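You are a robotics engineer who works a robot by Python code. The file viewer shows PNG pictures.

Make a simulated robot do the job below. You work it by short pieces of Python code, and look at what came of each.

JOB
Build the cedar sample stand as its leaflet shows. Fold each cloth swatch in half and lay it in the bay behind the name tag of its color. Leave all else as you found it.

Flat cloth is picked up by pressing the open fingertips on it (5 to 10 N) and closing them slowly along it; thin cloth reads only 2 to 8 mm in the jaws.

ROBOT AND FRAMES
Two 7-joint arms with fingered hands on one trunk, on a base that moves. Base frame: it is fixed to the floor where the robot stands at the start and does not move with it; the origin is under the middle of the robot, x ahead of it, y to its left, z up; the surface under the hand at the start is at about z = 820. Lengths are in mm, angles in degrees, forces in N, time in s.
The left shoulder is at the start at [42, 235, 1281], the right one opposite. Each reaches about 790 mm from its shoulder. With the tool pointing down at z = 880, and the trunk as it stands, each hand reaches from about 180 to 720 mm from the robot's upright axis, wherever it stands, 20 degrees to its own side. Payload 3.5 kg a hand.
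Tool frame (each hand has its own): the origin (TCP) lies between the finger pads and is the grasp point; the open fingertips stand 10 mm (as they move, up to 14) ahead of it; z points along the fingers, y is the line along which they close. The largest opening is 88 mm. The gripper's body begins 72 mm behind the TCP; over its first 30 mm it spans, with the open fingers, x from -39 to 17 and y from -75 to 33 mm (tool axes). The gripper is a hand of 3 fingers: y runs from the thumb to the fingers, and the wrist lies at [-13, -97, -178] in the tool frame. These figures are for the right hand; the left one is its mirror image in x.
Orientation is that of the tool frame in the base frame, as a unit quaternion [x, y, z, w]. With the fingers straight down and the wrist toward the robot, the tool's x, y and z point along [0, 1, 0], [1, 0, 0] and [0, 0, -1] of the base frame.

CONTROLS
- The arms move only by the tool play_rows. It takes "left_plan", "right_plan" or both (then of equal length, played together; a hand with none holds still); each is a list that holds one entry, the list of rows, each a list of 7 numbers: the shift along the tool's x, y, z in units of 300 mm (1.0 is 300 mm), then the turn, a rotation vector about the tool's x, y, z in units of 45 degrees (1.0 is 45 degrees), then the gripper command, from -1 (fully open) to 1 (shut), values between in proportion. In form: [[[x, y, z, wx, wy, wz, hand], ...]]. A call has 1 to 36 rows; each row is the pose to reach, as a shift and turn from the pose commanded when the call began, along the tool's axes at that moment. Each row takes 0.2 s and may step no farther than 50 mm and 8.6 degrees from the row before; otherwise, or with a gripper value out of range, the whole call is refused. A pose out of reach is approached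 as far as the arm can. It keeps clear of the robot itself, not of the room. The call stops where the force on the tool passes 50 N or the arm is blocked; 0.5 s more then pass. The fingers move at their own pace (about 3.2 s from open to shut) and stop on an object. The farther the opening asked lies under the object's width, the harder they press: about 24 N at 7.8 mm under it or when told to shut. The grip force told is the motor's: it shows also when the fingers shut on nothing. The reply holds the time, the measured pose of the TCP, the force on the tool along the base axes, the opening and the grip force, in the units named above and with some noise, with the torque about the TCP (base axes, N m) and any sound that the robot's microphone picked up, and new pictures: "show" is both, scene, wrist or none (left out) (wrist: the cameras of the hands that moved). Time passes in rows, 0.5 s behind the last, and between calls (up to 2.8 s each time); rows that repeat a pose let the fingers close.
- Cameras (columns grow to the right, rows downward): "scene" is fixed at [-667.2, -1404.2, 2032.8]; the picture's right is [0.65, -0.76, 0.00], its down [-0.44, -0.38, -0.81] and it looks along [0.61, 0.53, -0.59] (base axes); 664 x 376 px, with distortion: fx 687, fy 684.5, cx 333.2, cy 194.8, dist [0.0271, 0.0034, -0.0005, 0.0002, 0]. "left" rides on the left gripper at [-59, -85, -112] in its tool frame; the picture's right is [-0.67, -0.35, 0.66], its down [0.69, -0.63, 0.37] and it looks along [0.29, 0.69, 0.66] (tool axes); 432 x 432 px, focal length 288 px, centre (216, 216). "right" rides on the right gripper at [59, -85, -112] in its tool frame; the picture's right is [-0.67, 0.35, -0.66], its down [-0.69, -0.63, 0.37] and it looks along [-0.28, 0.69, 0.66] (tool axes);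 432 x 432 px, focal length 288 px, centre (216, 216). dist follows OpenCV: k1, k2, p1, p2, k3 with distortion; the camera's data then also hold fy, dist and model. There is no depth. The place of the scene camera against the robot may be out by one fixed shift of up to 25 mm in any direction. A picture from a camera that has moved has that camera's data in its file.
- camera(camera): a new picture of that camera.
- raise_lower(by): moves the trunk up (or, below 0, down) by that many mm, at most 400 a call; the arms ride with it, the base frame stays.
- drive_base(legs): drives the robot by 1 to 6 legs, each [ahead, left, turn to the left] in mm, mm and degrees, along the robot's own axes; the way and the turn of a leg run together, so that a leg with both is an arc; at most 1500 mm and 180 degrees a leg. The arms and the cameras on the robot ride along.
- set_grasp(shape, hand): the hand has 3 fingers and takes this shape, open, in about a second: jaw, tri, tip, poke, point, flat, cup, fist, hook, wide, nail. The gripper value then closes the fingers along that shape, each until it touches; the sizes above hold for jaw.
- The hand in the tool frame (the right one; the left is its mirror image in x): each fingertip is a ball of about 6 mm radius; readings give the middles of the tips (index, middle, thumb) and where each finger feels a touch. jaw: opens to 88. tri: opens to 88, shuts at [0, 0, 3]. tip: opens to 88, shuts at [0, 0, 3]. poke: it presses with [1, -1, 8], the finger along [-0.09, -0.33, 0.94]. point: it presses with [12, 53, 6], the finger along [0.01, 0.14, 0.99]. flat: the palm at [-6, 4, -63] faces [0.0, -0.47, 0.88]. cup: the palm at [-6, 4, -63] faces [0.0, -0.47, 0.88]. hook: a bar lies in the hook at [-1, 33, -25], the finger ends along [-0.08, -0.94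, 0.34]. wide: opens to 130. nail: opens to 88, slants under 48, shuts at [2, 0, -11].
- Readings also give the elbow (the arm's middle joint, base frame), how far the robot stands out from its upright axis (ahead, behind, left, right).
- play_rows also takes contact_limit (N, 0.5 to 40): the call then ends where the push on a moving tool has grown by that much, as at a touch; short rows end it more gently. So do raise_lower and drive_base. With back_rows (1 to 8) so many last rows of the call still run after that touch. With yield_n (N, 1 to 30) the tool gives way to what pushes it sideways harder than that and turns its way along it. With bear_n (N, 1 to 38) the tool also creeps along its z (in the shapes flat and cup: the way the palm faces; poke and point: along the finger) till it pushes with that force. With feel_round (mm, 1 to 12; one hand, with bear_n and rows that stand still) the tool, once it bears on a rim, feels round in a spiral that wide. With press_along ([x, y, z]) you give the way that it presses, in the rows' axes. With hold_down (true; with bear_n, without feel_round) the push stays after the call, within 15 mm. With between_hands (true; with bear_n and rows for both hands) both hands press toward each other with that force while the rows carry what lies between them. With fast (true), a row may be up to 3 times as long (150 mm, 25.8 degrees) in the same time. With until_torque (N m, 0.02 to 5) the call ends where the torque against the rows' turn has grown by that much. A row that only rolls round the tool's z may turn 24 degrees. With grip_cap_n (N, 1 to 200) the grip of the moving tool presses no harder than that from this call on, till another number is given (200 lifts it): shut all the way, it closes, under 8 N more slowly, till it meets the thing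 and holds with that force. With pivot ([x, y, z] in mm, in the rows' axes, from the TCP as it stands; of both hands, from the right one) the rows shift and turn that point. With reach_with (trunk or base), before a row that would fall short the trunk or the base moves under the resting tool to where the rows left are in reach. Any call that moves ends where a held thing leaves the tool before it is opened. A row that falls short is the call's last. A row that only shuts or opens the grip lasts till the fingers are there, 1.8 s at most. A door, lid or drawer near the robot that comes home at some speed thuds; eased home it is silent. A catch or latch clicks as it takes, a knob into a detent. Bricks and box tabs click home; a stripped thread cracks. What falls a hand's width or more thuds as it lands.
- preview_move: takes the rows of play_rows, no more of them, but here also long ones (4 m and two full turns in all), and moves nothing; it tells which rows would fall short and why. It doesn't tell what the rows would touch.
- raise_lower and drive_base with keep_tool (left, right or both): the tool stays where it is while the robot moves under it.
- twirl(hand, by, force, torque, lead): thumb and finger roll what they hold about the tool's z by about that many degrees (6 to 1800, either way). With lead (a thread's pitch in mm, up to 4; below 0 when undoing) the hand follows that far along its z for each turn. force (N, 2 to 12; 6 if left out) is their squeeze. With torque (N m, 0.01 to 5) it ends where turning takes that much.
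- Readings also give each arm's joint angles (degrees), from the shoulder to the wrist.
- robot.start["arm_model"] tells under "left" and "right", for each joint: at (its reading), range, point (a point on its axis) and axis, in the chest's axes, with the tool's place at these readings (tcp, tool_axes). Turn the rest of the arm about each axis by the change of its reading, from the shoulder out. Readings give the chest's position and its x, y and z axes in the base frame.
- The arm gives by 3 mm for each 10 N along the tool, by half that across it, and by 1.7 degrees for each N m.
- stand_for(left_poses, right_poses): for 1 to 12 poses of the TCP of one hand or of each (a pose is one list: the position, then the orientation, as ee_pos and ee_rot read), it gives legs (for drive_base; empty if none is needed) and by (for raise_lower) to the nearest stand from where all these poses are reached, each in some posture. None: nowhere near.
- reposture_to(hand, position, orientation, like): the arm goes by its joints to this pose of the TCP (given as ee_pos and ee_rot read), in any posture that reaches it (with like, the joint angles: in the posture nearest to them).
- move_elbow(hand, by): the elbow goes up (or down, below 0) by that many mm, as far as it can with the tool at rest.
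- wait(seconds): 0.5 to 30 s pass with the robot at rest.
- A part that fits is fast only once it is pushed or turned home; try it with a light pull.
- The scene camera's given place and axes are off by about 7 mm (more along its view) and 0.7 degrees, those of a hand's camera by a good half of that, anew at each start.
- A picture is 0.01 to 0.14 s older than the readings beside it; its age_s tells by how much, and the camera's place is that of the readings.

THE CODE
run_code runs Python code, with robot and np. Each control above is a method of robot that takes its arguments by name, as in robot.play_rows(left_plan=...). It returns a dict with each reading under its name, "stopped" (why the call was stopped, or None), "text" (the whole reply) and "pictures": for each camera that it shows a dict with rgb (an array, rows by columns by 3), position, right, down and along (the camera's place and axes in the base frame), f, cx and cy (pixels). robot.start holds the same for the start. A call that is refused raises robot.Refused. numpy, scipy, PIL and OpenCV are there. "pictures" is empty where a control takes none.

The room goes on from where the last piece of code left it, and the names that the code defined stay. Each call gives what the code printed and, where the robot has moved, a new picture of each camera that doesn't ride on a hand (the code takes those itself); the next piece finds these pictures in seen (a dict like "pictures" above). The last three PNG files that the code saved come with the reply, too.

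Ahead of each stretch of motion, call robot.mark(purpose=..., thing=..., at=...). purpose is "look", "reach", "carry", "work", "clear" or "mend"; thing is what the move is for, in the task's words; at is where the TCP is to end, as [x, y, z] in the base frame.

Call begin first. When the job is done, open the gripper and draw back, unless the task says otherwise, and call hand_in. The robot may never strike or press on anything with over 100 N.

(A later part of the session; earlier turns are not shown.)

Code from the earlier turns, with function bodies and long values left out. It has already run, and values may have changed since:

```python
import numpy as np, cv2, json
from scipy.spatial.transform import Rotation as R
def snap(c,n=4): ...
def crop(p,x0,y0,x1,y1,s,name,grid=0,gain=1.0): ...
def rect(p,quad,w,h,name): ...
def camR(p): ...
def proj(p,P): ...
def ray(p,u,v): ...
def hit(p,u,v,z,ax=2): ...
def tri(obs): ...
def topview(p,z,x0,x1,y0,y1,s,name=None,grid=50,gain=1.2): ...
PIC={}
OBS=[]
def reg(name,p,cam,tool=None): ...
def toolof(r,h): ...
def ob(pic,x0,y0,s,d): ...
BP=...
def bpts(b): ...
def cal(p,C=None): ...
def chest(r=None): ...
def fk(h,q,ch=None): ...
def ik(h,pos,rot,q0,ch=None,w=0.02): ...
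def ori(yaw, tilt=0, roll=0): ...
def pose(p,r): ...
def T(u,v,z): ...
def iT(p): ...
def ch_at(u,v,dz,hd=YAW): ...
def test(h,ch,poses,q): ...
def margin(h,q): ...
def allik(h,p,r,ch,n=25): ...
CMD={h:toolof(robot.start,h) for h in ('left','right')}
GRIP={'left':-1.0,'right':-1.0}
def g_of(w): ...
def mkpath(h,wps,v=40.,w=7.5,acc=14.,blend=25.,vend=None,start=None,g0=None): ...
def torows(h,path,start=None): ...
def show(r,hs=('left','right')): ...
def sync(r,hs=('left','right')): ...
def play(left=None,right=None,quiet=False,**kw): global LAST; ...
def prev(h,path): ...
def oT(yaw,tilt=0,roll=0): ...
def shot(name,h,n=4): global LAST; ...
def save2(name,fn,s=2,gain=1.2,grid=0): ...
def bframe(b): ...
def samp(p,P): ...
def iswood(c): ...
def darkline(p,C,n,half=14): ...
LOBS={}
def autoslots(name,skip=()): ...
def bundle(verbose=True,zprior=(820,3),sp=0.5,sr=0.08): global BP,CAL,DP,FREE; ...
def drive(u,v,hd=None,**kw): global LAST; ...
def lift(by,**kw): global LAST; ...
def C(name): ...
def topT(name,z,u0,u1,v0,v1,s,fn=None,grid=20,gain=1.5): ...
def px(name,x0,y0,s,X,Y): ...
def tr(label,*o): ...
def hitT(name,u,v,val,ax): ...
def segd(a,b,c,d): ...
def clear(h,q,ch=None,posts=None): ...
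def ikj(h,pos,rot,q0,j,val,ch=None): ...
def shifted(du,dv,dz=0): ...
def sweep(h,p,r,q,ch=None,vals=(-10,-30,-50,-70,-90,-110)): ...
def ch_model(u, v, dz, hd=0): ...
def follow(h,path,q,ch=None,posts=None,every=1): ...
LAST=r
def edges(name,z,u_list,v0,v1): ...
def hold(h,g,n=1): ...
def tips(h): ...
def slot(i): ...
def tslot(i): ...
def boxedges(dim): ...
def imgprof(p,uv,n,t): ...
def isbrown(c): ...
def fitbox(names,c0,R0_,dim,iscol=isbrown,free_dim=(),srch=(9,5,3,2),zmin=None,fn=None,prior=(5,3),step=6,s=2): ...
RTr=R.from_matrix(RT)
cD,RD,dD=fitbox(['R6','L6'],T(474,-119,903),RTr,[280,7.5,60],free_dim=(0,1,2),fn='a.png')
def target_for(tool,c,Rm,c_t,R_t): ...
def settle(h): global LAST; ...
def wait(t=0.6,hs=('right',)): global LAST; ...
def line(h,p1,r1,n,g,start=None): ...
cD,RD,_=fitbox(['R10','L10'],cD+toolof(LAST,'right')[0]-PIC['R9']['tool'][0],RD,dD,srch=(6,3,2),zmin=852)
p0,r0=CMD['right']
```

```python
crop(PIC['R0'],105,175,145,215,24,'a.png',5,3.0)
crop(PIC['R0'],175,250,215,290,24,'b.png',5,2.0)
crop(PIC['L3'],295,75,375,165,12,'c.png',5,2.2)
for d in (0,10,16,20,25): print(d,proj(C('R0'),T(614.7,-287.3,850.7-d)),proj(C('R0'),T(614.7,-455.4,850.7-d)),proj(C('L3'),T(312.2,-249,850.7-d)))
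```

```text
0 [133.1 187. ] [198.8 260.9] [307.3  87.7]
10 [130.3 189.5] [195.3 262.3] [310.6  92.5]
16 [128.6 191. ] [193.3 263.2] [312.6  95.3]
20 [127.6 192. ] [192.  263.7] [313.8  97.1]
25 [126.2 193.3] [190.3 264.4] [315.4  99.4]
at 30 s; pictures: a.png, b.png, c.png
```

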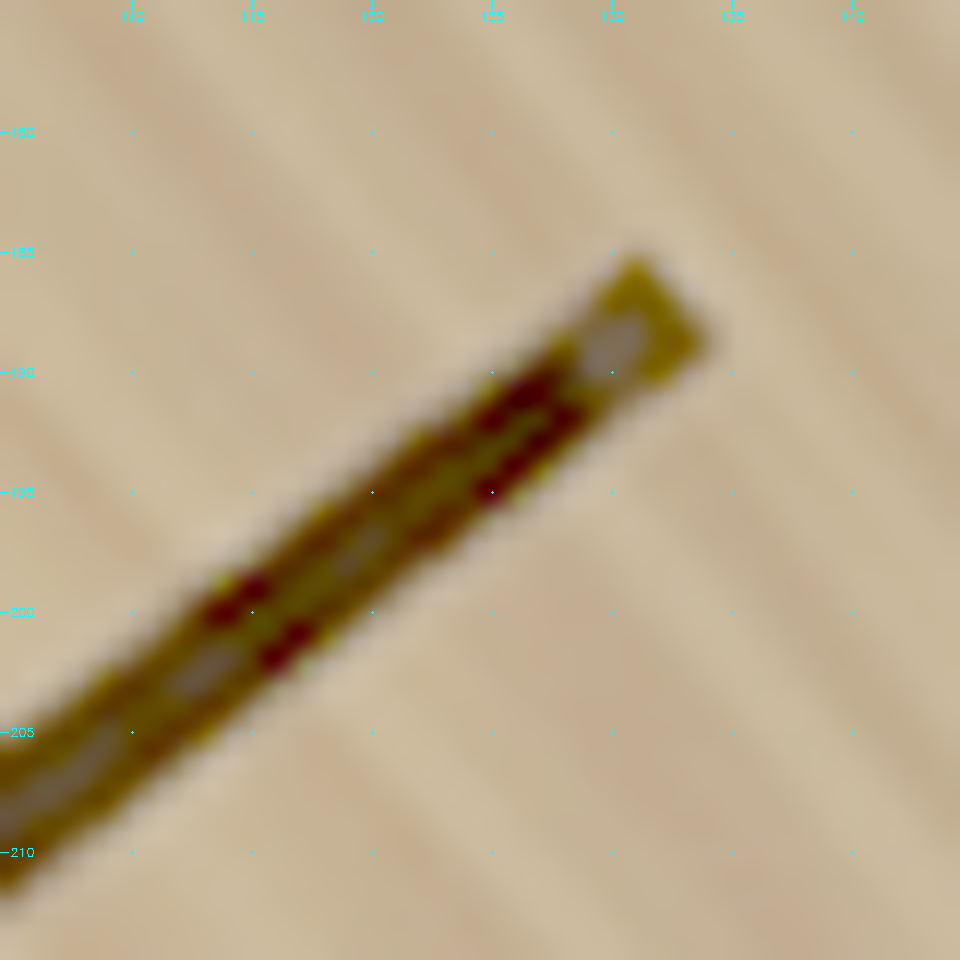

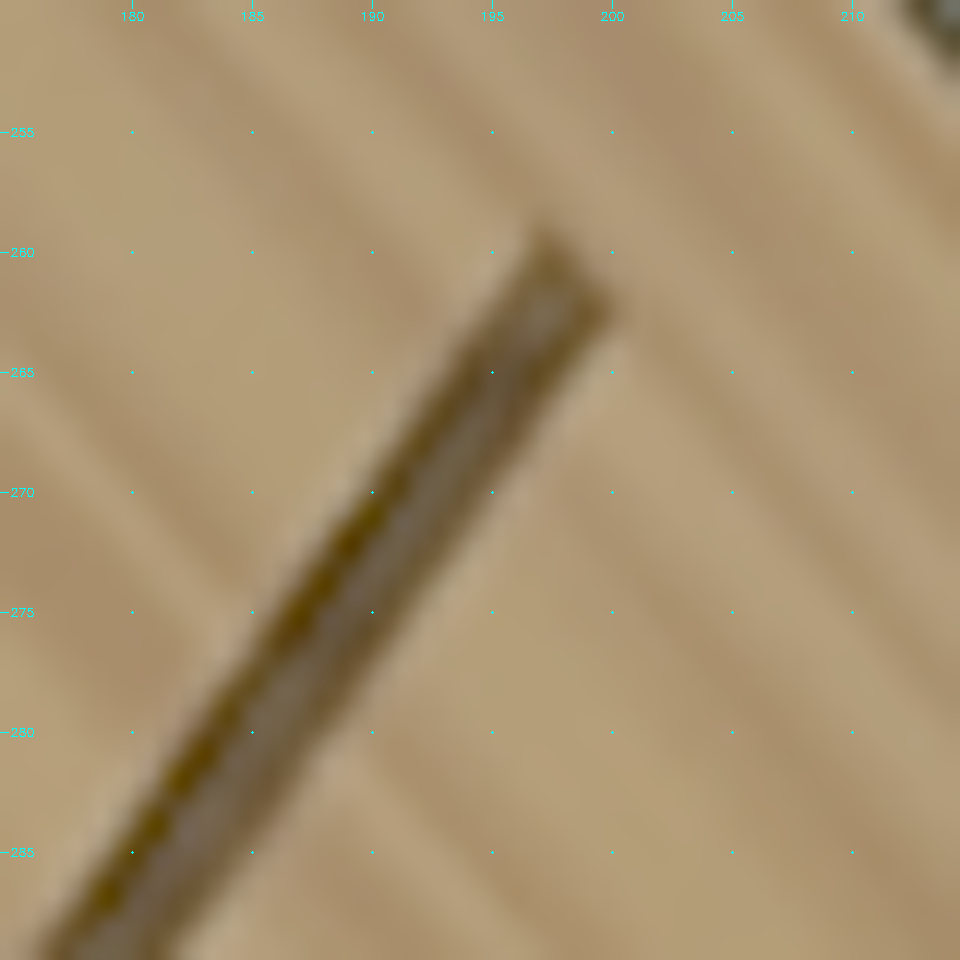

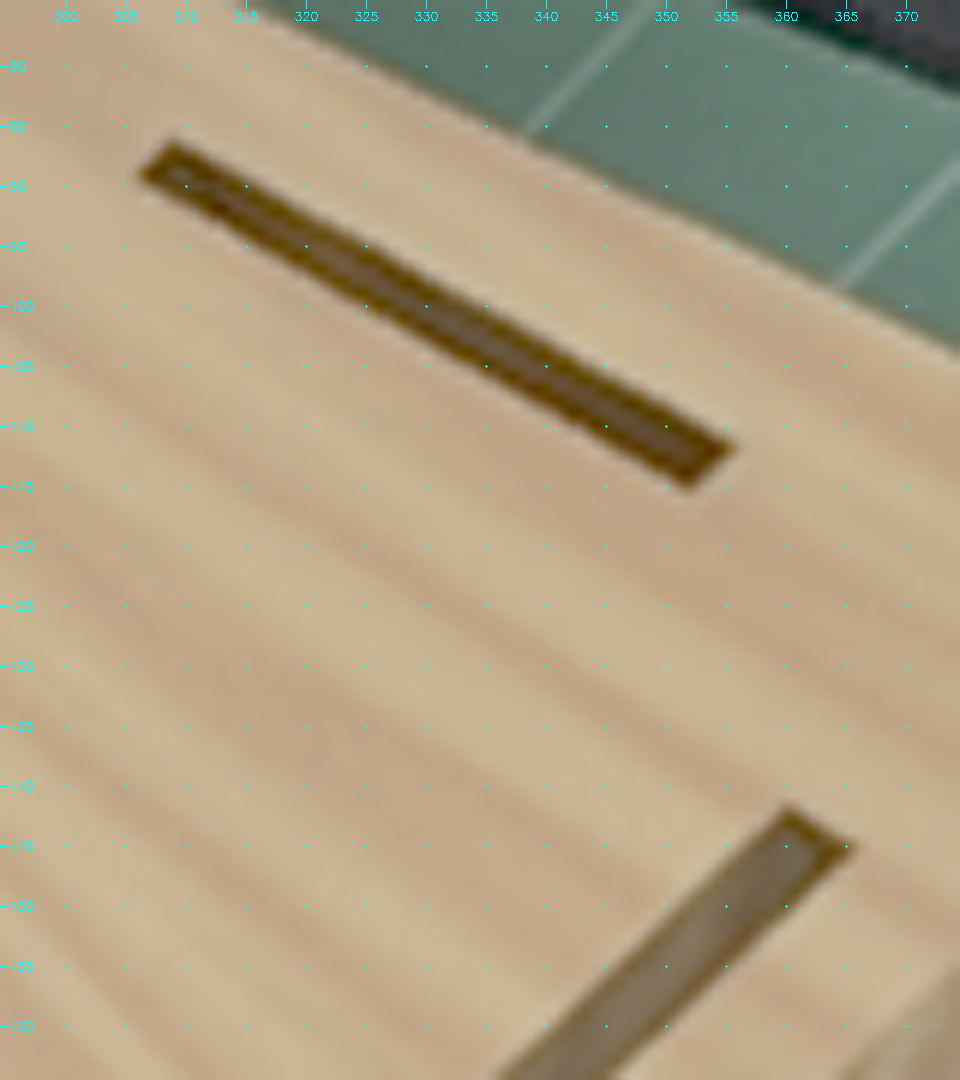

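```python
p0,r0=CMD['right']
r=play(right=line('right',p0-[0,0,16.5],r0,6,1.0)+[(p0-[0,0,16.5],r0,1.0)]*2)
print([l for l in r['text'].split('\n') if 'sound' in l or 'click' in l or 'heard' in l])
shot('R11','right',2); shot('L11','left',2)
cD2,RD2,_=fitbox(['R11','L11'],cD,RD,dD,srch=(5,3,2),zmin=852)
```

```text
t 31.3 stopped: None
  right T [ 471.5 -118.5  873.4] yaw 90.25 zax [ 0.015  0.017 -1.   ] F [ 0.3 -3.9 22.2] Tq [ 0.23 -0.07 -0.17] w 2.4 gf 23.6 q [ 91.   7. -76.  68. 103. -56.  -1.]
   left_mean force [-0.05, 1.1, 0.36]
   right_mean force [-0.16, -3.83, 22.7]
   right_touch [[5.0, 3.7, 3.1], [-9.2, 4.1, 1.6], [-0.6, -4.1, 2.2]]
   right joints allow a turn about the tool's z of [80.0, -40.0]
[]
box c [ 474.19 -119.07  864.42] rot(T) [-0.51  0.03  0.  ] dim [280.15   7.23  59.29] n {'R11': 83, 'L11': 63} med 0.15 sd [0.16 0.17 0.06 0.35 0.06 0.04]
at 31 s; pictures: scene
```

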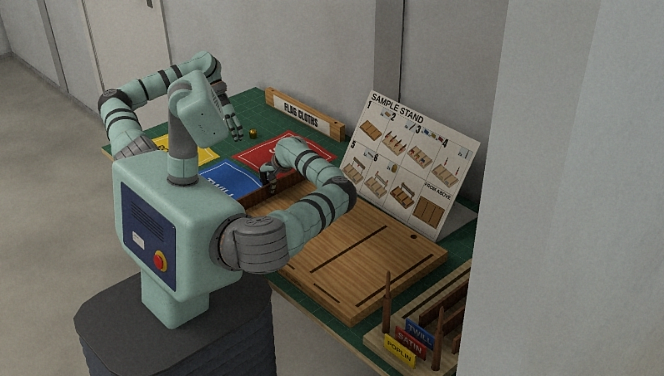

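```python
q=np.array(LAST['right_joint angles'])
pth=mkpath('right',[(T(473,-119,935),oT(90)),(T(490,-250,965),),(T(531,-663,960),)],blend=25)
q=follow('right',pth,q,every=4)
ch=shifted(0,-110)
for i,v in enumerate((-773.3,-823.3,-873.3)):
    print('d',i+2)
    q=follow('right',mkpath('right',[(T(531,v,950),),(T(531,v,873),)],start=(T(531,-773.3,960) if i==0 else T(474,slot(i+1)[1],950),oT(90))),q,ch,every=4)
    q=follow('right',mkpath('right',[(T(531,v,960),),(T(474,slot(i+2)[1],950),),(T(474,slot(i+2)[1],878),)],start=(T(531,v,873),oT(90))),q,ch,every=4)
```

```text
[ 472. -119.  887.] [ 92.   7. -75.  68. 105. -57.  -0.] 0.0 elbow [ 398. -491. 1090.] clear 217
    [ 484. -207.  955.] [ 94.  26. -71.  86. 113. -64.   3.] 0.0 elbow [ 413. -579. 1130.] clear 176
    [ 501. -358.  964.] [ 85.  50. -66. 101. 123. -69.  -7.] 0.0 elbow [ 378. -709. 1130.] clear 106
    [ 516. -511.  962.] [ 75.  69. -59. 100. 138. -77. -27.] 0.0 elbow [ 311. -796. 1133.] clear 117
    [ 530. -650.  960.] [ 68.  79. -55.  86. 153. -91. -45.] 0.0 elbow [ 267. -829. 1141.] clear 121
    [ 531. -663.  960.] [ 68.  79. -55.  84. 154. -93. -47.] 0.0 elbow [ 265. -830. 1141.] clear 120
d 2
    [ 531. -773.  950.] [ 67.  79. -55.  84. 154. -91. -48.] 0.0 elbow [ 265. -940. 1137.] clear 123
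    [ 531. -773.  873.] [ 59.  74. -56.  81. 147. -84. -56.] 0.0 elbow [ 268. -935. 1101.] clear 84
    [ 531. -773.  886.] [ 60.  75. -56.  82. 148. -85. -55.] 0.0 elbow [ 267. -937. 1107.] clear 90
    [ 523. -709.  959.] [ 70.  76. -56.  93. 148. -85. -39.] 0.0 elbow [ 278. -932. 1138.] clear 116
    [ 506. -557.  956.] [ 78.  62. -62. 103. 130. -72. -18.] 0.0 elbow [ 338. -878. 1126.] clear 96
    [ 488. -405.  952.] [ 88.  40. -69.  98. 116. -66.  -0.] 0.0 elbow [ 398. -770. 1124.] clear 101
    [ 474. -287.  917.] [ 92.  19. -73.  82. 107. -61.   4.] 0.0 elbow [ 410. -661. 1106.] clear 100
    [ 474. -287.  878.] [ 88.  18. -75.  80. 103. -58.   1.] 0.0 elbow [ 406. -659. 1082.] clear 86
d 3
    [ 475. -301.  950.] [ 94.  23. -72.  85. 111. -63.   5.] 0.0 elbow [ 412. -675. 1126.] clear 109
    [ 490. -440.  950.] [ 86.  46. -68. 101. 118. -66.  -4.] 0.0 elbow [ 387. -800. 1122.] clear 110
    [ 507. -594.  950.] [ 75.  67. -60. 103. 133. -73. -24.] 0.0 elbow [ 320. -897. 1126.] clear 96
    [ 523. -747.  950.] [ 67.  79. -55.  89. 151. -87. -45.] 0.0 elbow [ 265. -940. 1137.] clear 119
    [ 531. -823.  886.] [ 59.  76. -55.  74. 153. -92. -60.] 0.0 elbow [ 261. -941. 1109.] clear 103
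    [ 531. -823.  873.] [ 58.  75. -55.  74. 152. -91. -62.] 0.0 elbow [ 262. -940. 1103.] clear 97
    [ 531. -823.  886.] [ 59.  76. -55.  74. 153. -92. -60.] 0.0 elbow [ 261. -941. 1109.] clear 103
    [ 521. -760.  958.] [ 67.  80. -55.  89. 153. -90. -45.] 0.0 elbow [ 260. -943. 1142.] clear 127
    [ 498. -609.  954.] [ 73.  70. -59. 105. 135. -74. -25.] 0.0 elbow [ 307. -909. 1129.] clear 101
    [ 475. -464.  945.] [ 83.  50. -66. 107. 117. -66.  -3.] 0.0 elbow [ 374. -825. 1117.] clear 108
    [ 474. -455.  878.] [ 76.  46. -69. 104. 108. -61.  -6.] 0.0 elbow [ 373. -815. 1076.] clear 84
d 4
    [ 476. -468.  950.] [ 83.  51. -66. 107. 118. -67.  -3.] 0.0 elbow [ 373. -828. 1121.] clear 108
    [ 495. -607.  950.] [ 73.  70. -59. 106. 134. -73. -24.] 0.0 elbow [ 306. -910. 1127.] clear 98
    [ 515. -760.  950.] [ 65.  81. -54.  90. 152. -88. -46.] 0.0 elbow [ 255. -945. 1139.] clear 123
    [ 531. -873.  912.] [  61.   78.  -54.   65.  160. -102.  -62.] 0.0 elbow [ 259. -943. 1120.] clear 122
    [ 531. -873.  873.] [ 58.  75. -54.  63. 157. -99. -66.] 0.0 elbow [ 262. -939. 1101.] clear 105
    [ 531. -873.  886.] [  59.   76.  -54.   64.  158. -100.  -65.] 0.0 elbow [ 261. -941. 1107.] clear 111
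    [ 517. -811.  958.] [ 63.  83. -53.  83. 158. -96. -51.] 0.0 elbow [ 245. -951. 1144.] clear 139
    [ 483. -663.  952.] [ 67.  78. -54. 107. 140. -76. -32.] 0.0 elbow [ 269. -937. 1134.] clear 107
    [ 474. -623.  878.] [ 62.  70. -58. 109. 126. -66. -31.] 0.0 elbow [ 285. -922. 1091.] clear 53
at 31 s; pictures: none, as the robot has not moved
```

```python
robot.mark(purpose='clear',thing='first divider',at=T(473,-119,935).tolist())
p0,r0=CMD['right']; go=g_of(30)
a=[(p0+[0,0,6],r0,go),(p0+[0,0,6],r0,go),(p0+[0,0,8],r0,go)]
r=play(right=a,quiet=True); print(r['right_gripper_width'],r['right_wrist_force'])
sync(r,['right'])
robot.mark(purpose='reach',thing='second divider',at=T(531,-773,960).tolist())
pth=mkpath('right',[(T(473,-119,930),),(T(490,-250,965),oT(90)),(T(531,-663,960),)],blend=20)
r=play(right=pth)
r=drive(32,-448.5)
print('elbow',iT(r['right_elbow']),clear('right',r['right_joint angles']))
shot('R12','right'); shot('L12','left'); save2('R12','a.png',gain=1.5); save2('L12','b.png')
```

```text
23.5 [-1.9, -0.3, 2.1]
t 37.1 stopped: None
  right T [ 530.1 -662.9  958.2] yaw 90.13 zax [-0.002  0.002 -1.   ] F [-2.6 -1.3  0. ] Tq [ 0.07 -0.08 -0.13] w 31.3 gf 0.1 q [ 66.  80. -54.  86. 154. -92. -46.]
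   right joints allow a turn about the tool's z of [160.0, -20.0]
t 38.9 stopped: None
  left T [462.6 -45.9 995.7] yaw -89.87 zax [ 0.002 -0.002 -1.   ] F [-1.   3.6 -0.4] Tq [-0.29 -0.2  -0.03] w 87.5 gf 0.0 q [  37.   90.  -18.   91.  162. -108.  -42.]
  right T [ 530.5 -772.5  958.1] yaw 90.36 zax [-0.002  0.002 -1.   ] F [-1.5 -2.3 -0.9] Tq [ 0.28 -0.11 -0.1 ] w 31.3 gf 0.2 q [ 66.  80. -54.  86. 154. -92. -46.]
robot T [  32.3 -446.9    0. ] -6.1 chest [  53.1 -448.  1131. ] [0.9812, -0.1043, -0.1626]
elbow [ 262.9 -945.1 1139. ] 127.89874573460199
at 39 s; pictures: scene, a.png, b.png
```

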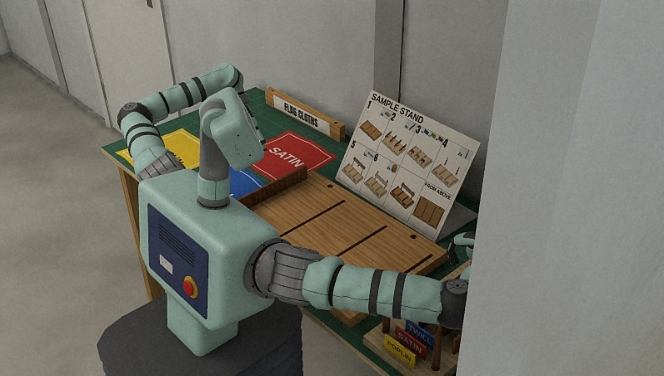

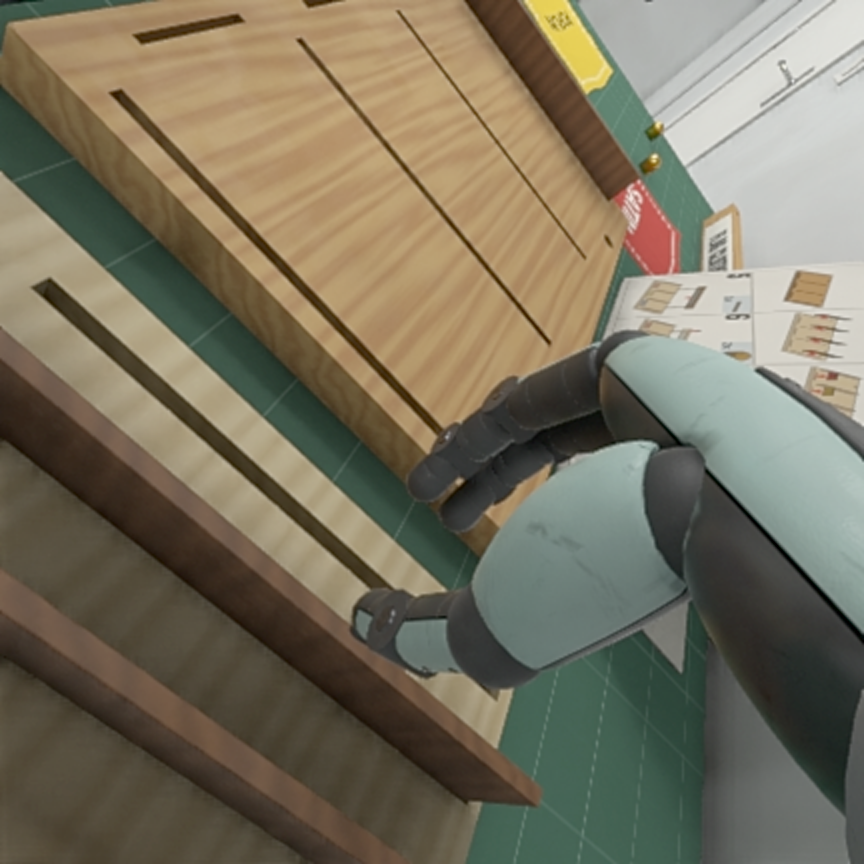

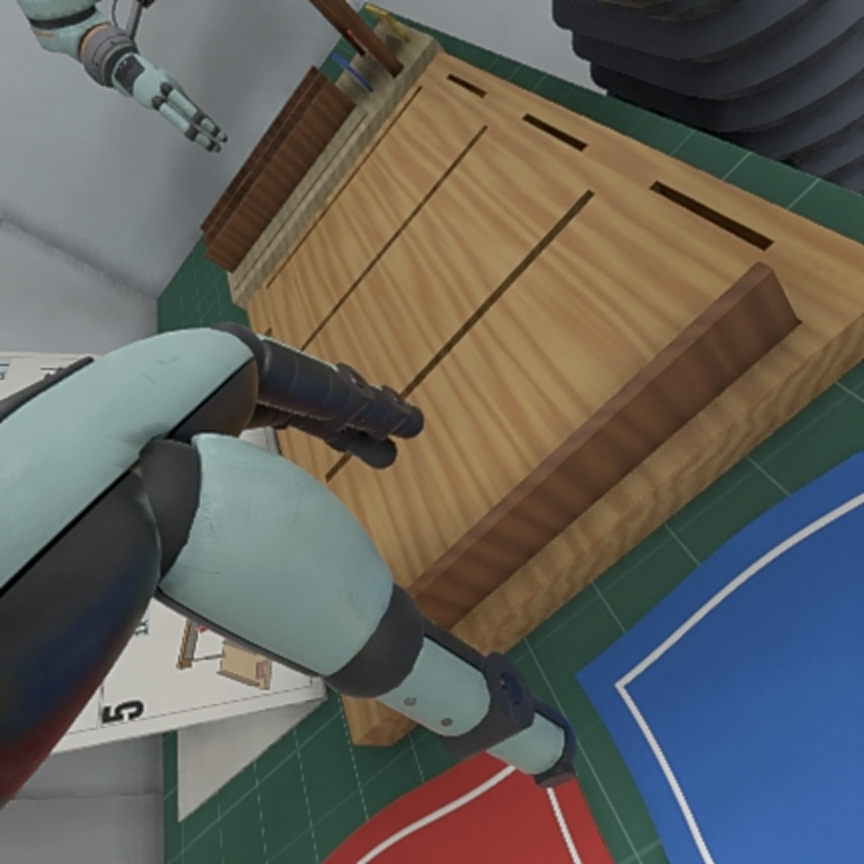

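```python
autoslots('R12',skip=('s1',)); autoslots('L12',skip=('s1',))
c2,_,_=fitbox(['R12','L12'],T(531,-773.3,859),RTr,dD,srch=(4,3,2),zmin=846)
cnt=[12]
def both(n=3):
    cnt[0]+=1; a,b=f'R{cnt[0]}',f'L{cnt[0]}'; shot(a,'right',n); shot(b,'left',n); return [a,b]
def grab_div(v,u=531):
    pth=mkpath('right',[(T(u,v,873),oT(90))],v=25,acc=10)
    r=play(right=pth+[(pth[-1][0],pth[-1][1],1.0)]*3); print('clear',clear('right',r['right_joint angles'])); return r
def carry_div(i,vd,left=None):
    s=slot(i); sync(LAST); p0=iT(CMD['right'][0]); rr=oT(90.4)*R.from_rotvec([0,0,0])
    rr=R.from_rotvec(T(np.radians(.35),np.radians(-.45),0))*rr
    end=T(s[0]-2.3,s[1],902)
    robot.mark(purpose='carry',thing='divider',at=end.tolist())
    pth=mkpath('right',[(T(p0[0],p0[1],950),),(T(p0[0]-12,p0[1]+80,958),),(T(s[0]-2.3,s[1]-30,945),rr),(end,)],blend=20,acc=9)
    r=play(right=pth+[pth[-1]],left=left); print('clear',clear('right',r['right_joint angles']))
    return fitbox(both(),T(s[0],s[1],iT(r['right_ee_pos'])[2]-13.7),RTr,dD,srch=(8,5,3,2),fn='a.png')
robot.mark(purpose='reach',thing='second divider',at=T(531,-773.3,873).tolist())
grab_div(-773.3)
cD,RD,_=carry_div(2,-773.3)
print(slot(2))
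```

```text
R12 {'s2': (20, 8.4, 0.56), 's3': (23, 7.5, 0.73), 's4': (19, 8.2, 0.85), 't3': (5, 6.0, 0.08), 'hL': (14.9, [-0.6, 0.5, 0.0])}
L12 {'s2': (16, 8.4, 0.51), 's3': (20, 8.0, 0.44), 's4': (11, 9.4, 0.45), 't1': (7, 5.7, 0.31), 't2': (7, 5.5, 0.24), 't3': (7, 5.4, 0.21)}
box c [ 531.71 -772.    859.7 ] rot(T) [1.87 0.14 0.01] dim [280.15   7.23  59.29] n {'R12': 89, 'L12': 109} med 0.16 sd [0.29 0.27 0.17 0.51 0.14 0.06]
t 43.2 stopped: None
  right T [ 531.  -772.9  873.1] yaw 90.02 zax [ 0.  0. -1.] F [-0.4  0.5 -0.8] Tq [0.1  0.03 0.01] w 2.7 gf 23.9 q [ 58.  74. -53.  83. 146. -84. -54.]
   left_mean force [0.37, 2.3, 0.32]
   right_mean force [-0.4, -0.89, 0.67]
   right_touch [[5.9, 2.9, 3.0], [-8.1, 3.2, 3.3], [0.3, -4.9, 2.2]]
   right joints allow a turn about the tool's z of [160.0, -60.0]
clear 83.95072867282613
t 47.6 stopped: None
  right T [ 471.8 -286.9  901.9] yaw 90.36 zax [ 0.01   0.005 -1.   ] F [-1.4 -1.3 -2.7] Tq [ 0.32 -0.06  0.05] w 2.7 gf 23.7 q [ 89.  19. -72.  84. 103. -61.   5.]
   right_touch [[5.3, 3.4, 2.7], [-8.0, 3.0, 2.9], [1.4, -4.6, 0.9]]
   right joints allow a turn about the tool's z of [110.0, -60.0]
clear 91.10071027499963
box c [ 472.29 -288.98  887.56] rot(T) [-2.09  1.02  1.44] dim [280.15   7.23  59.29] n {'R13': 123, 'L13': 120} med 0.19 sd [0.15 0.05 0.06 0.07 0.04 0.03]
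[ 474.  -287.3  850.7]
at 48 s; pictures: scene, a.png
```

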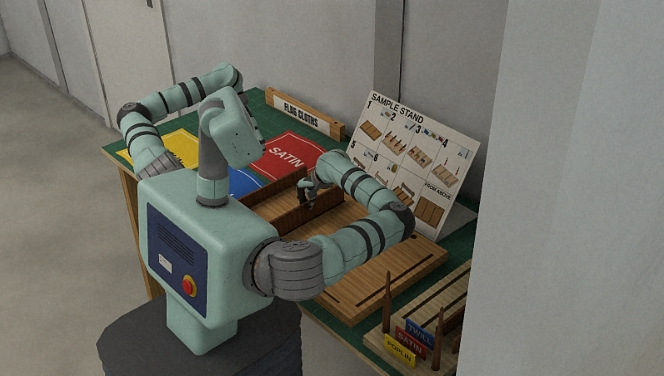

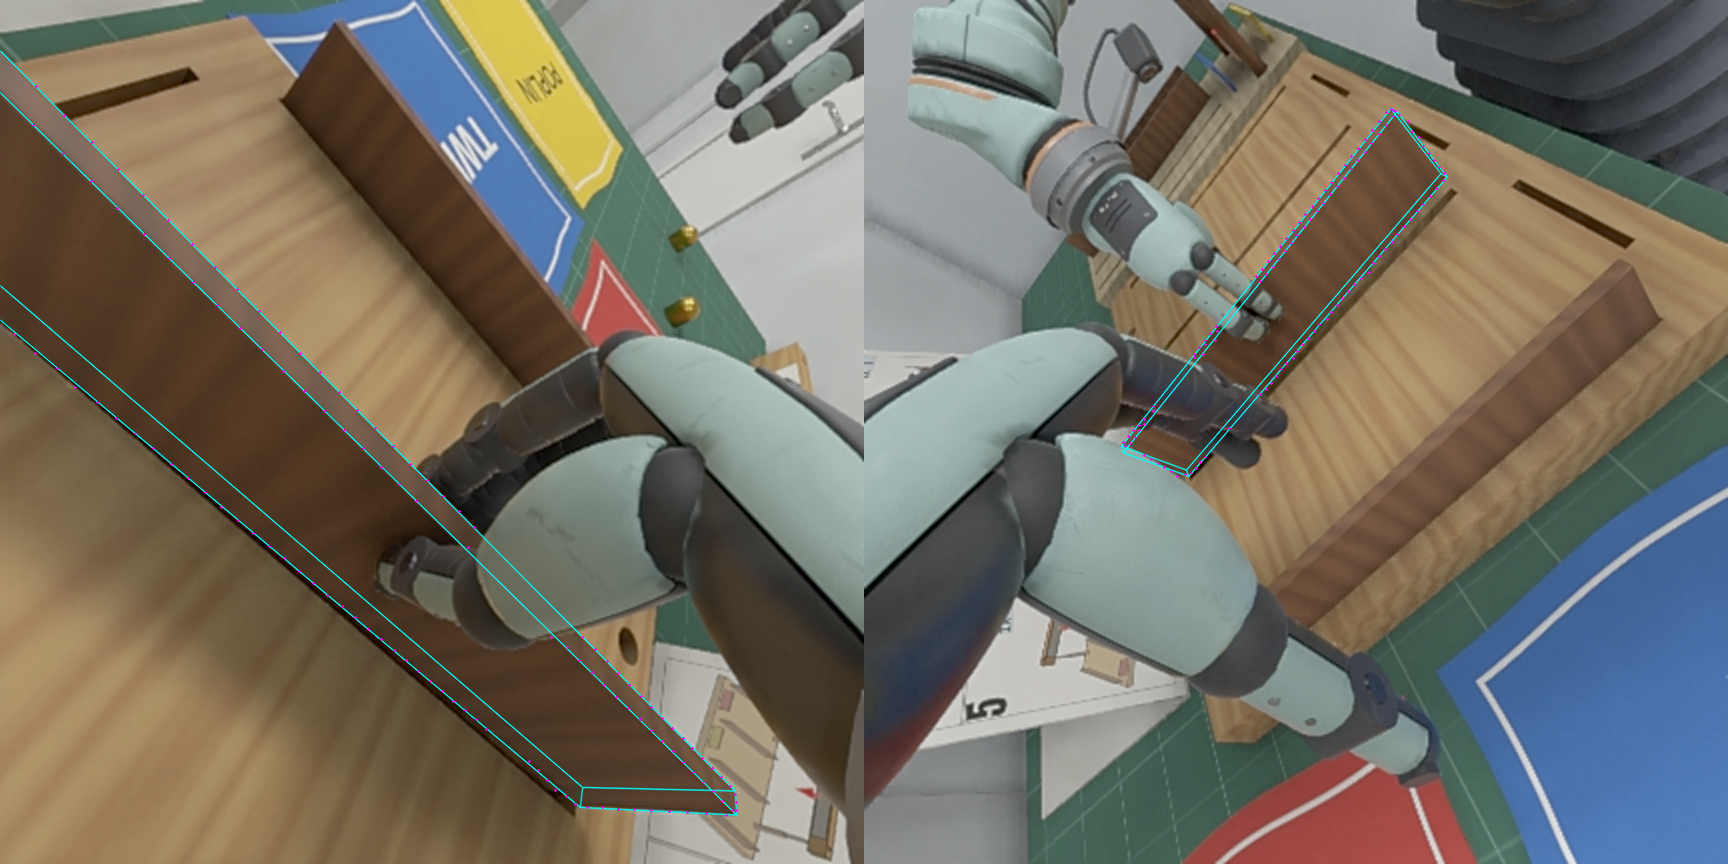

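```python
def boardshift(names,skip=()):
    import io,contextlib
    P=bpts(BP); A=[];b=[]
    for name in names:
        with contextlib.redirect_stdout(io.StringIO()): autoslots(name,skip=tuple(skip)+('hL','hR'))
        p=C(name)
        for a_,b_,u,v in LOBS[name]:
            X=hit(p,u,v,BP['zt']); d=P[b_]-P[a_]; d/=np.linalg.norm(d); n=np.cross([0,0,1],d); w=200/np.linalg.norm(X-p['position'])
            A.append(iT(n)[:2]*w); b.append((X-P[a_])@n*w)
        LOBS[name]=[]; OBS[:]=[o for o in OBS if o[0]!=name]
    A=np.vstack([np.array(A).reshape(-1,2),np.eye(2)*.3]); b=np.r_[b,0,0]
    return np.r_[np.linalg.lstsq(A,b,rcond=None)[0],0]
SH=boardshift(['R12','L12'],('s1',)); print(np.round(SH,2),boardshift([f'L{cnt[0]}'],('s1','s2')).round(2))
def align_div(i,cD,RD,gap=2.2):
    s=slot(i)+SH; sync(LAST); ct=T(s[0],s[1],BP['zt']+29.7+gap)
    tp,trr=target_for(toolof(LAST,'right'),cD,RD,ct,RTr)
    r=play(right=line('right',tp,trr,4,1.0)+[(tp,trr,1.0)])
    out=fitbox(both(),ct,RTr,dD,srch=(5,3,2)); print('target',iT(ct)); return out
cD,RD,_=align_div(2,cD,RD)
```

```text
[0.2 0.7 0. ] [0.3 0.1 0. ]
t 48.6 stopped: None
  right T [ 474.  -285.4  897.2] yaw 88.78 zax [ 0.029  0.037 -0.999] F [-0.8 -2.7  1.6] Tq [0.03 0.1  0.06] w 3.0 gf 24.2 q [ 88.  20. -72.  85.  99. -58.   7.]
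   right_touch [[5.4, 2.9, 2.5], [-7.7, 3.0, 2.7], [0.8, -5.1, 1.6]]
   right joints allow a turn about the tool's z of [120.0, -70.0]
box c [ 474.29 -287.01  882.93] rot(T) [ 0.32 -0.87 -1.31] dim [280.15   7.23  59.29] n {'R14': 128, 'L14': 122} med 0.16 sd [0.15 0.05 0.06 0.07 0.04 0.03]
target [ 474.2 -286.7  882.6]
at 49 s; pictures: scene
```

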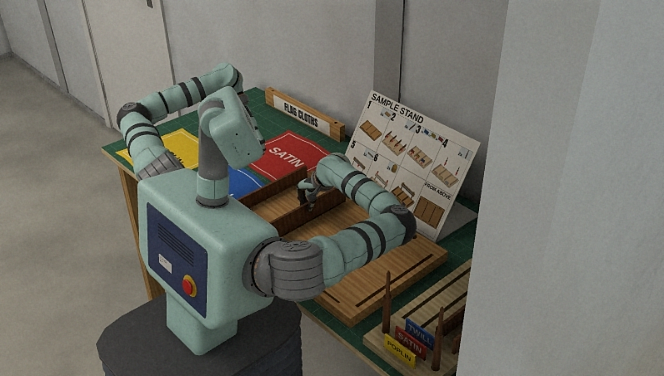

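```python
SH=np.array([0.25,0.3,0])
cD,RD,_=align_div(2,cD,RD)
```

```text
t 49.7 stopped: None
  right T [ 473.7 -285.5  896.9] yaw 89.91 zax [ 0.012  0.033 -0.999] F [ 0.5 -1.3 -0.7] Tq [-0.02  0.3   0.14] w 3.0 gf 23.8 q [ 88.  19. -72.  84. 101. -59.   4.]
   right_touch [[5.7, 3.3, 3.1], [-7.5, 2.6, 3.3], [1.1, -5.8, 2.0]]
   right joints allow a turn about the tool's z of [120.0, -60.0]
box c [ 473.8  -287.25  882.68] rot(T) [ 0.04  0.1  -0.14] dim [280.15   7.23  59.29] n {'R15': 126, 'L15': 120} med 0.2 sd [0.21 0.05 0.07 0.07 0.04 0.03]
target [ 474.3 -287.   882.6]
at 50 s; pictures: scene
```

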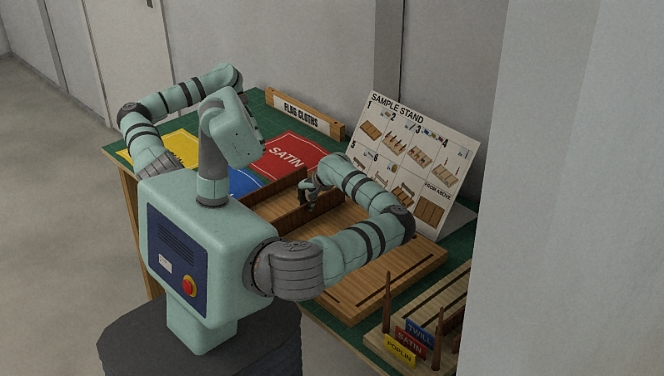

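```python
def enter(h,tp,trr,depth=10,lim=8):
    a=line(h,tp-[0,0,.5],trr,1,GRIP[h]); b=line(h,tp-[0,0,5],trr,2,GRIP[h],(tp-[0,0,.5],trr)); c=line(h,tp-[0,0,depth],trr,2,GRIP[h],(tp-[0,0,5],trr))
    return play(**{h:a+b+c},contact_limit=lim)
def sounds(r): return [l for l in r['text'].split('\n') if any(w in l for w in('sound','click','heard','thud'))]
def insert_div(i,cD,RD,press=9):
    s=slot(i)+SH; sync(LAST); z0=iT(cD)[2]
    tp,trr=target_for(toolof(LAST,'right'),cD,RD,T(s[0],s[1],z0),RTr)
    bot=tp-[0,0,z0-864.5]
    robot.mark(purpose='work',thing='divider into its slot',at=bot.tolist())
    r=enter('right',tp,trr,11)
    if r['stopped']: return None
    r=play(right=line('right',bot-[0,0,press],trr,5,1.0)+[(bot-[0,0,press],trr,1.0)]); print(sounds(r))
    return fitbox(both(2),T(s[0],s[1],864.5),RTr,dD,srch=(5,3,2),zmin=852)
o=insert_div(2,cD,RD,press=11)
if o is not None:
    p0,r0=CMD['right']; fz=LAST['right_wrist_force'][2]; up=fz/2.2+2.0
    r=play(right=line('right',p0+[0,0,up],r0,5,1.0)+[(p0+[0,0,up],r0,1.0)]*2); print(sounds(r))
    fitbox(both(2),o[0],RTr,dD,srch=(5,3,2),zmin=852)
```

```text
t 51.0 stopped: None
  right T [ 474.7 -284.8  886.3] yaw 90.48 zax [ 0.01   0.031 -0.999] F [-0.1 -3.4 -0.3] Tq [0.31 0.15 0.06] w 3.0 gf 23.7 q [ 86.  18. -72.  82. 101. -59.   2.]
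   right_touch [[5.6, 2.0, 3.1], [-7.9, 4.1, 3.7], [1.4, -5.7, 2.2]]
   right joints allow a turn about the tool's z of [120.0, -60.0]
t 52.4 stopped: None
  right T [ 474.  -284.4  876.4] yaw 90.49 zax [ 0.018  0.041 -0.999] F [-1.7 -5.  19. ] Tq [0.28 0.05 0.12] w 3.2 gf 24.4 q [ 85.  18. -72.  82. 100. -58.   1.]
   right_touch [[6.0, 3.0, 3.4], [-8.3, 2.2, 1.9], [0.4, -4.8, 1.7]]
   right joints allow a turn about the tool's z of [120.0, -60.0]
[]
box c [ 474.25 -286.65  864.37] rot(T) [-0.65  0.04  0.03] dim [280.15   7.23  59.29] n {'R16': 86, 'L16': 75} med 0.14 sd [0.17 0.16 0.06 0.34 0.06 0.04]
t 54.2 stopped: None
  right T [ 474.6 -284.6  878.3] yaw 90.49 zax [ 0.016  0.037 -0.999] F [-2.2 -2.5  0. ] Tq [ 0.29 -0.15 -0.05] w 2.4 gf 23.8 q [ 85.  18. -72.  82. 100. -58.   2.]
   left_mean force [0.06, 2.35, -1.65]
   right_mean force [-3.07, -1.99, 0.76]
   right_touch [[6.2, 3.3, 2.5], [-9.4, 2.9, 2.4], [0.8, -5.6, 2.3]]
   right joints allow a turn about the tool's z of [120.0, -60.0]
[]
box c [ 475.32 -286.86  864.71] rot(T) [-1.17  0.05  0.13] dim [280.15   7.23  59.29] n {'R17': 86, 'L17': 77} med 0.14 sd [0.16 0.15 0.06 0.32 0.06 0.04]
at 54 s; pictures: scene
```

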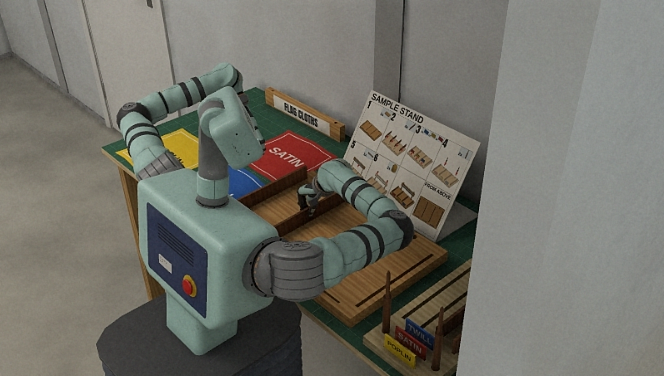

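```python
p0,r0=CMD['right']
r=play(right=line('right',p0+[0,0,2.5],r0,2,1.0)+[(p0+[0,0,2.5],r0,1.0)]*2); print(sounds(r))
_=fitbox(both(2),o[0],RTr,dD,srch=(5,3,2),zmin=852)
```

```text
t 55.0 stopped: None
  right T [ 473.9 -284.6  880.6] yaw 90.49 zax [ 0.016  0.037 -0.999] F [-2.3 -0.6 -1.7] Tq [ 0.2  -0.25 -0.16] w 2.4 gf 23.9 q [ 86.  18. -72.  83. 100. -58.   2.]
   left_mean force [0.16, 2.31, -1.72]
   right_mean force [-1.21, -2.0, -1.46]
   right_touch [[6.4, 3.2, 2.2], [-9.1, 2.7, 3.3], [1.3, -5.9, 2.9]]
   right joints allow a turn about the tool's z of [120.0, -60.0]
[]
box c [ 474.6  -287.03  867.02] rot(T) [-1.58 -0.15  0.11] dim [280.15   7.23  59.29] n {'R18': 87, 'L18': 78} med 0.16 sd [0.17 0.14 0.06 0.31 0.06 0.04]
at 55 s; pictures: scene
```

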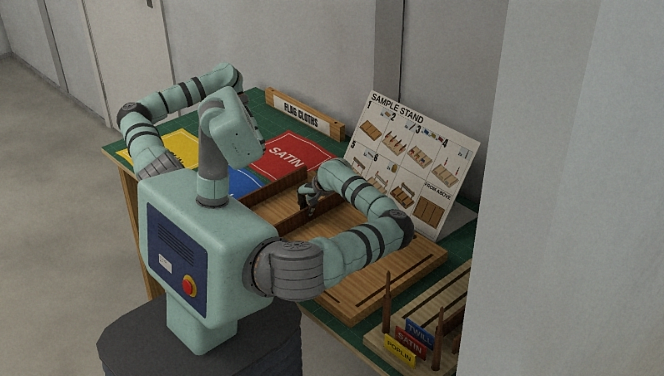

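```python
def release(h,w,up=0,n=3):
    p0,r0=CMD[h]; go=g_of(w)
    r=play(**{h:[(p0+[0,0,up],r0,go)]*n},quiet=True); print('open',r[h+'_gripper_width'],r[h+'_wrist_force']); sync(r,[h]); return r
p0,r0=CMD['right']
r=play(right=line('right',p0-[0,0,6],r0,3,1.0))
robot.mark(purpose='clear',thing='second divider',at=T(474,-287,935).tolist())
release('right',30,2)
def go_div(v):
    p0=iT(CMD['right'][0]); robot.mark(purpose='reach',thing='next divider',at=T(531,v,873).tolist())
    pth=mkpath('right',[(T(p0[0],p0[1],935),),(T(p0[0]+12,p0[1]-80,955),oT(90)),(T(531,v+25,950),),(T(531,v,925),),(T(531,v,873),)],blend=18,acc=10)
    r=play(right=pth+[(pth[-1][0],pth[-1][1],1.0)]*3); print('clear',clear('right',r['right_joint angles'])); return r
def carry_div(i,left=None,zend=899):
    s=slot(i)+SH; sync(LAST); p0=iT(CMD['right'][0]); rr=R.from_rotvec(T(np.radians(1.0),np.radians(-.6),0))*oT(90.2)
    end=T(s[0]-1,s[1]+.5,zend)
    robot.mark(purpose='carry',thing='divider',at=end.tolist())
    pth=mkpath('right',[(T(p0[0],p0[1],950),),(T(p0[0]-12,p0[1]+80,958),),(T(s[0]-1,s[1]-30,945),rr),(T(s[0]-1,s[1]+.5,925),),(end,)],blend=15,acc=7)
    r=play(right=pth,left=left,quiet=True); r=wait(0.8); print('clear',clear('right',r['right_joint angles']))
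    return fitbox(both(),T(s[0],s[1],iT(r['right_ee_pos'])[2]-14),RTr,dD,srch=(8,5,3,2),fn='a.png')
go_div(-822.8)
cD,RD,_=carry_div(3)
print(slot(3),boardshift([f'L{cnt[0]}'],('s1','s2','s3')).round(2))
```

```text
t 55.9 stopped: None
  right T [ 473.7 -284.3  877.6] yaw 90.61 zax [ 0.016  0.039 -0.999] F [-1.7  0.2  4.5] Tq [-0.09  0.11 -0.06] w 1.9 gf 24.3 q [ 85.  18. -72.  82. 100. -58.   2.]
   right_touch [[3.6, 3.3, 3.2], [-9.8, 3.5, 2.4], [0.6, -5.2, 2.6]]
   right joints allow a turn about the tool's z of [120.0, -60.0]
open 19.4 [-2.5, 0.0, 0.1]
t 63.5 stopped: None
  right T [ 529.6 -824.   872.7] yaw 89.90 zax [-0.006 -0.    -1.   ] F [-1.  -0.2  0.4] Tq [ 0.17 -0.17 -0.04] w 1.9 gf 23.8 q [ 57.  76. -53.  76. 152. -90. -60.]
   left_mean force [-0.33, 2.14, -0.54]
   right_mean force [-1.44, -0.21, 0.52]
   right_touch [[6.2, 2.6, 3.3], [-9.1, 2.4, 2.5], [0.3, -4.8, 1.8]]
   right joints allow a turn about the tool's z of [60.0, -50.0]
clear 99.53125017950225
t 68.0 stopped: None
  right T [ 473.6 -454.2  898.8] yaw 90.14 zax [ 0.013  0.017 -1.   ] F [-1.4 -1.4 -1.9] Tq [ 0.22 -0.17  0.02] w 1.9 gf 24.1 q [ 77.  47. -67. 107. 108. -63.  -4.]
   left_mean force [0.28, 1.43, -0.08]
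   right_mean force [-1.19, -1.22, -1.83]
   right_touch [[6.2, 3.5, 3.9], [-5.4, 3.2, 2.9], [1.6, -4.8, 2.0]]
clear 87.19599302778882
box c [ 475.47 -456.12  884.49] rot(T) [ 0.48 -0.13  2.23] dim [280.15   7.23  59.29] n {'R19': 124, 'L19': 134} med 0.2 sd [0.17 0.06 0.08 0.08 0.05 0.04]
[ 474.1 -455.4  850.7] [0.4 0.  0. ]
at 68 s; pictures: scene, a.png
```

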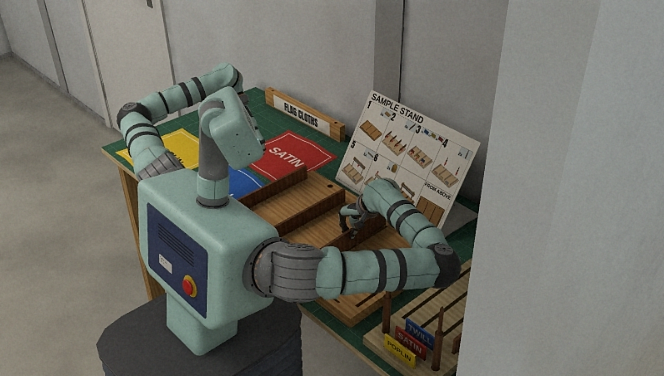

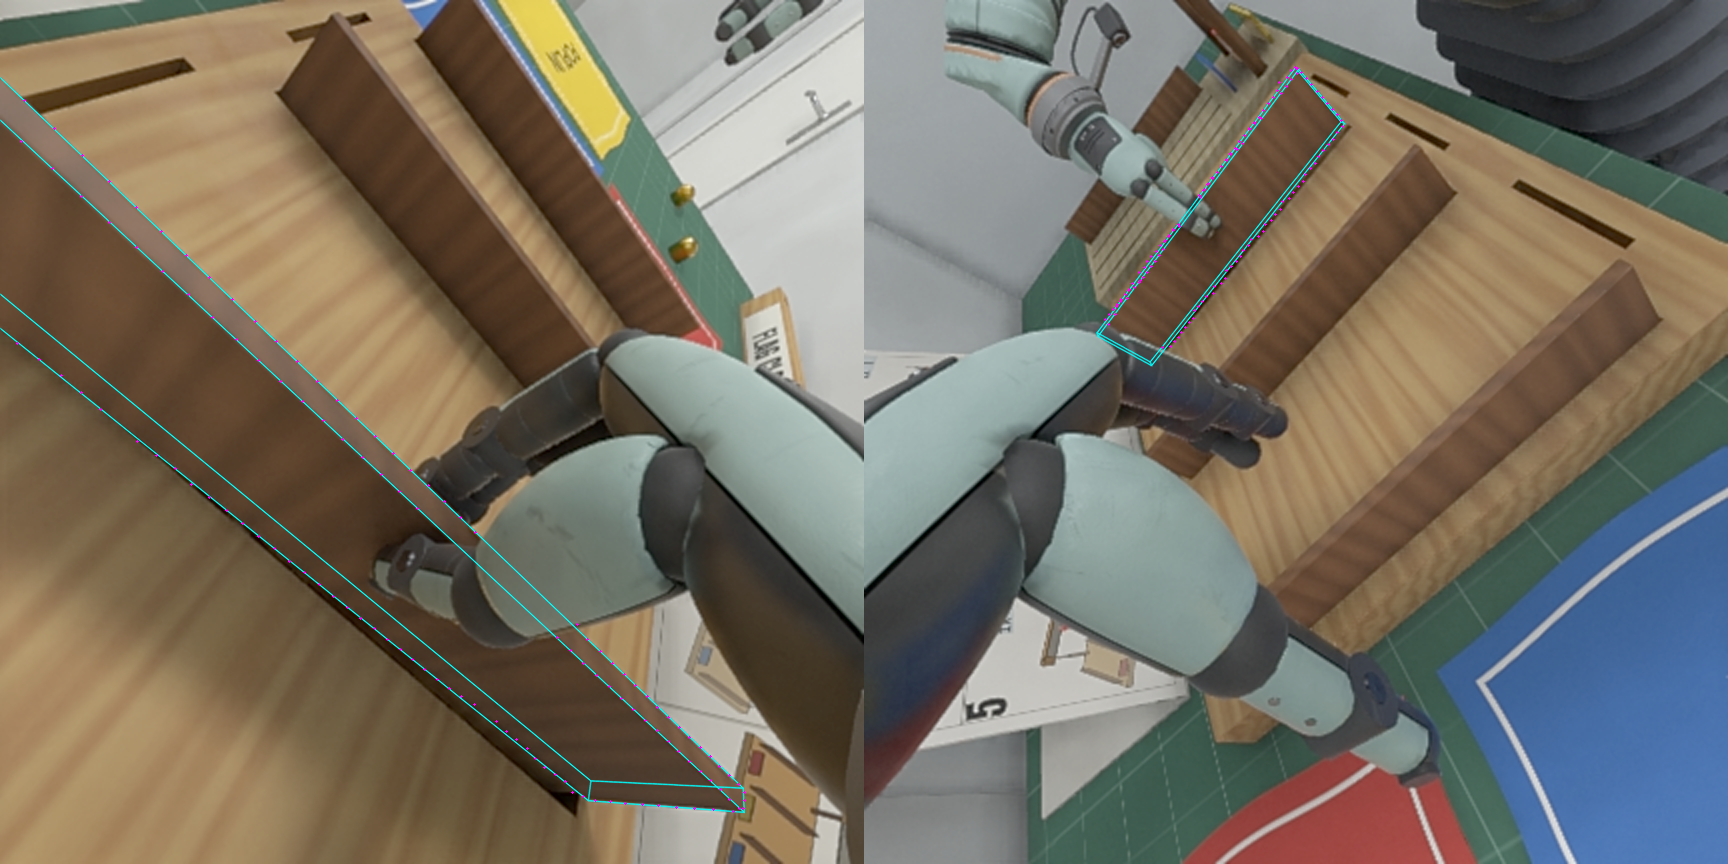

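```python
SH=np.array([0.3,0.2,0])
cD,RD,_=align_div(3,cD,RD); tips('right')
```

```text
t 69.5 stopped: None
  right T [ 472.5 -452.7  897.3] yaw 88.18 zax [ 0.008  0.006 -1.   ] F [ 0.9 -0.8 -1. ] Tq [0.23 0.13 0.15] w 1.1 gf 24.0 q [ 77.  47. -67. 107. 106. -62.  -0.]
   right_touch [[5.7, 3.2, 4.4], [-8.2, 0.9, 1.6], [2.8, -5.1, 2.0]]
   right joints allow a turn about the tool's z of [110.0, -100.0]
box c [ 471.87 -458.03  885.5 ] rot(T) [ 0.37 -1.61 -0.49] dim [280.15   7.23  59.29] n {'R20': 32, 'L20': 112} med 0.63 sd [0.25 0.12 0.13 0.29 0.1  0.12]
target [ 474.4 -455.2  882.6]
right tips [[5.9, 5.8, 4.0], [-8.6, 5.6, 1.2], [3.7, -9.3, 1.7]] [('right_touch', [[5.7, 3.2, 4.4], [-8.2, 0.9, 1.6], [2.8, -5.1, 2.0]])]
at 69 s; pictures: scene
```

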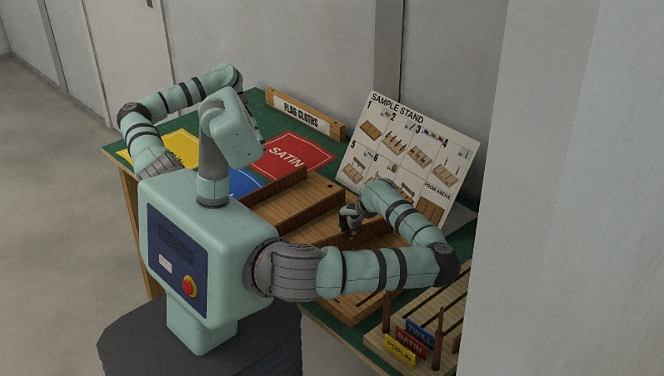

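```python
cD,RD,_=fitbox([f'R{cnt[0]}',f'L{cnt[0]}'],cD,RD,dD,srch=(20,14,9,5,3,2),fn='a.png',prior=(8,8))
```

```text
box c [ 466.81 -455.59  884.76] rot(T) [-3.53  0.81 -7.77] dim [280.15   7.23  59.29] n {'R20': 51, 'L20': 132} med 0.72 sd [0.37 0.15 0.13 0.19 0.08 0.08]
at 69 s; pictures: a.png
```

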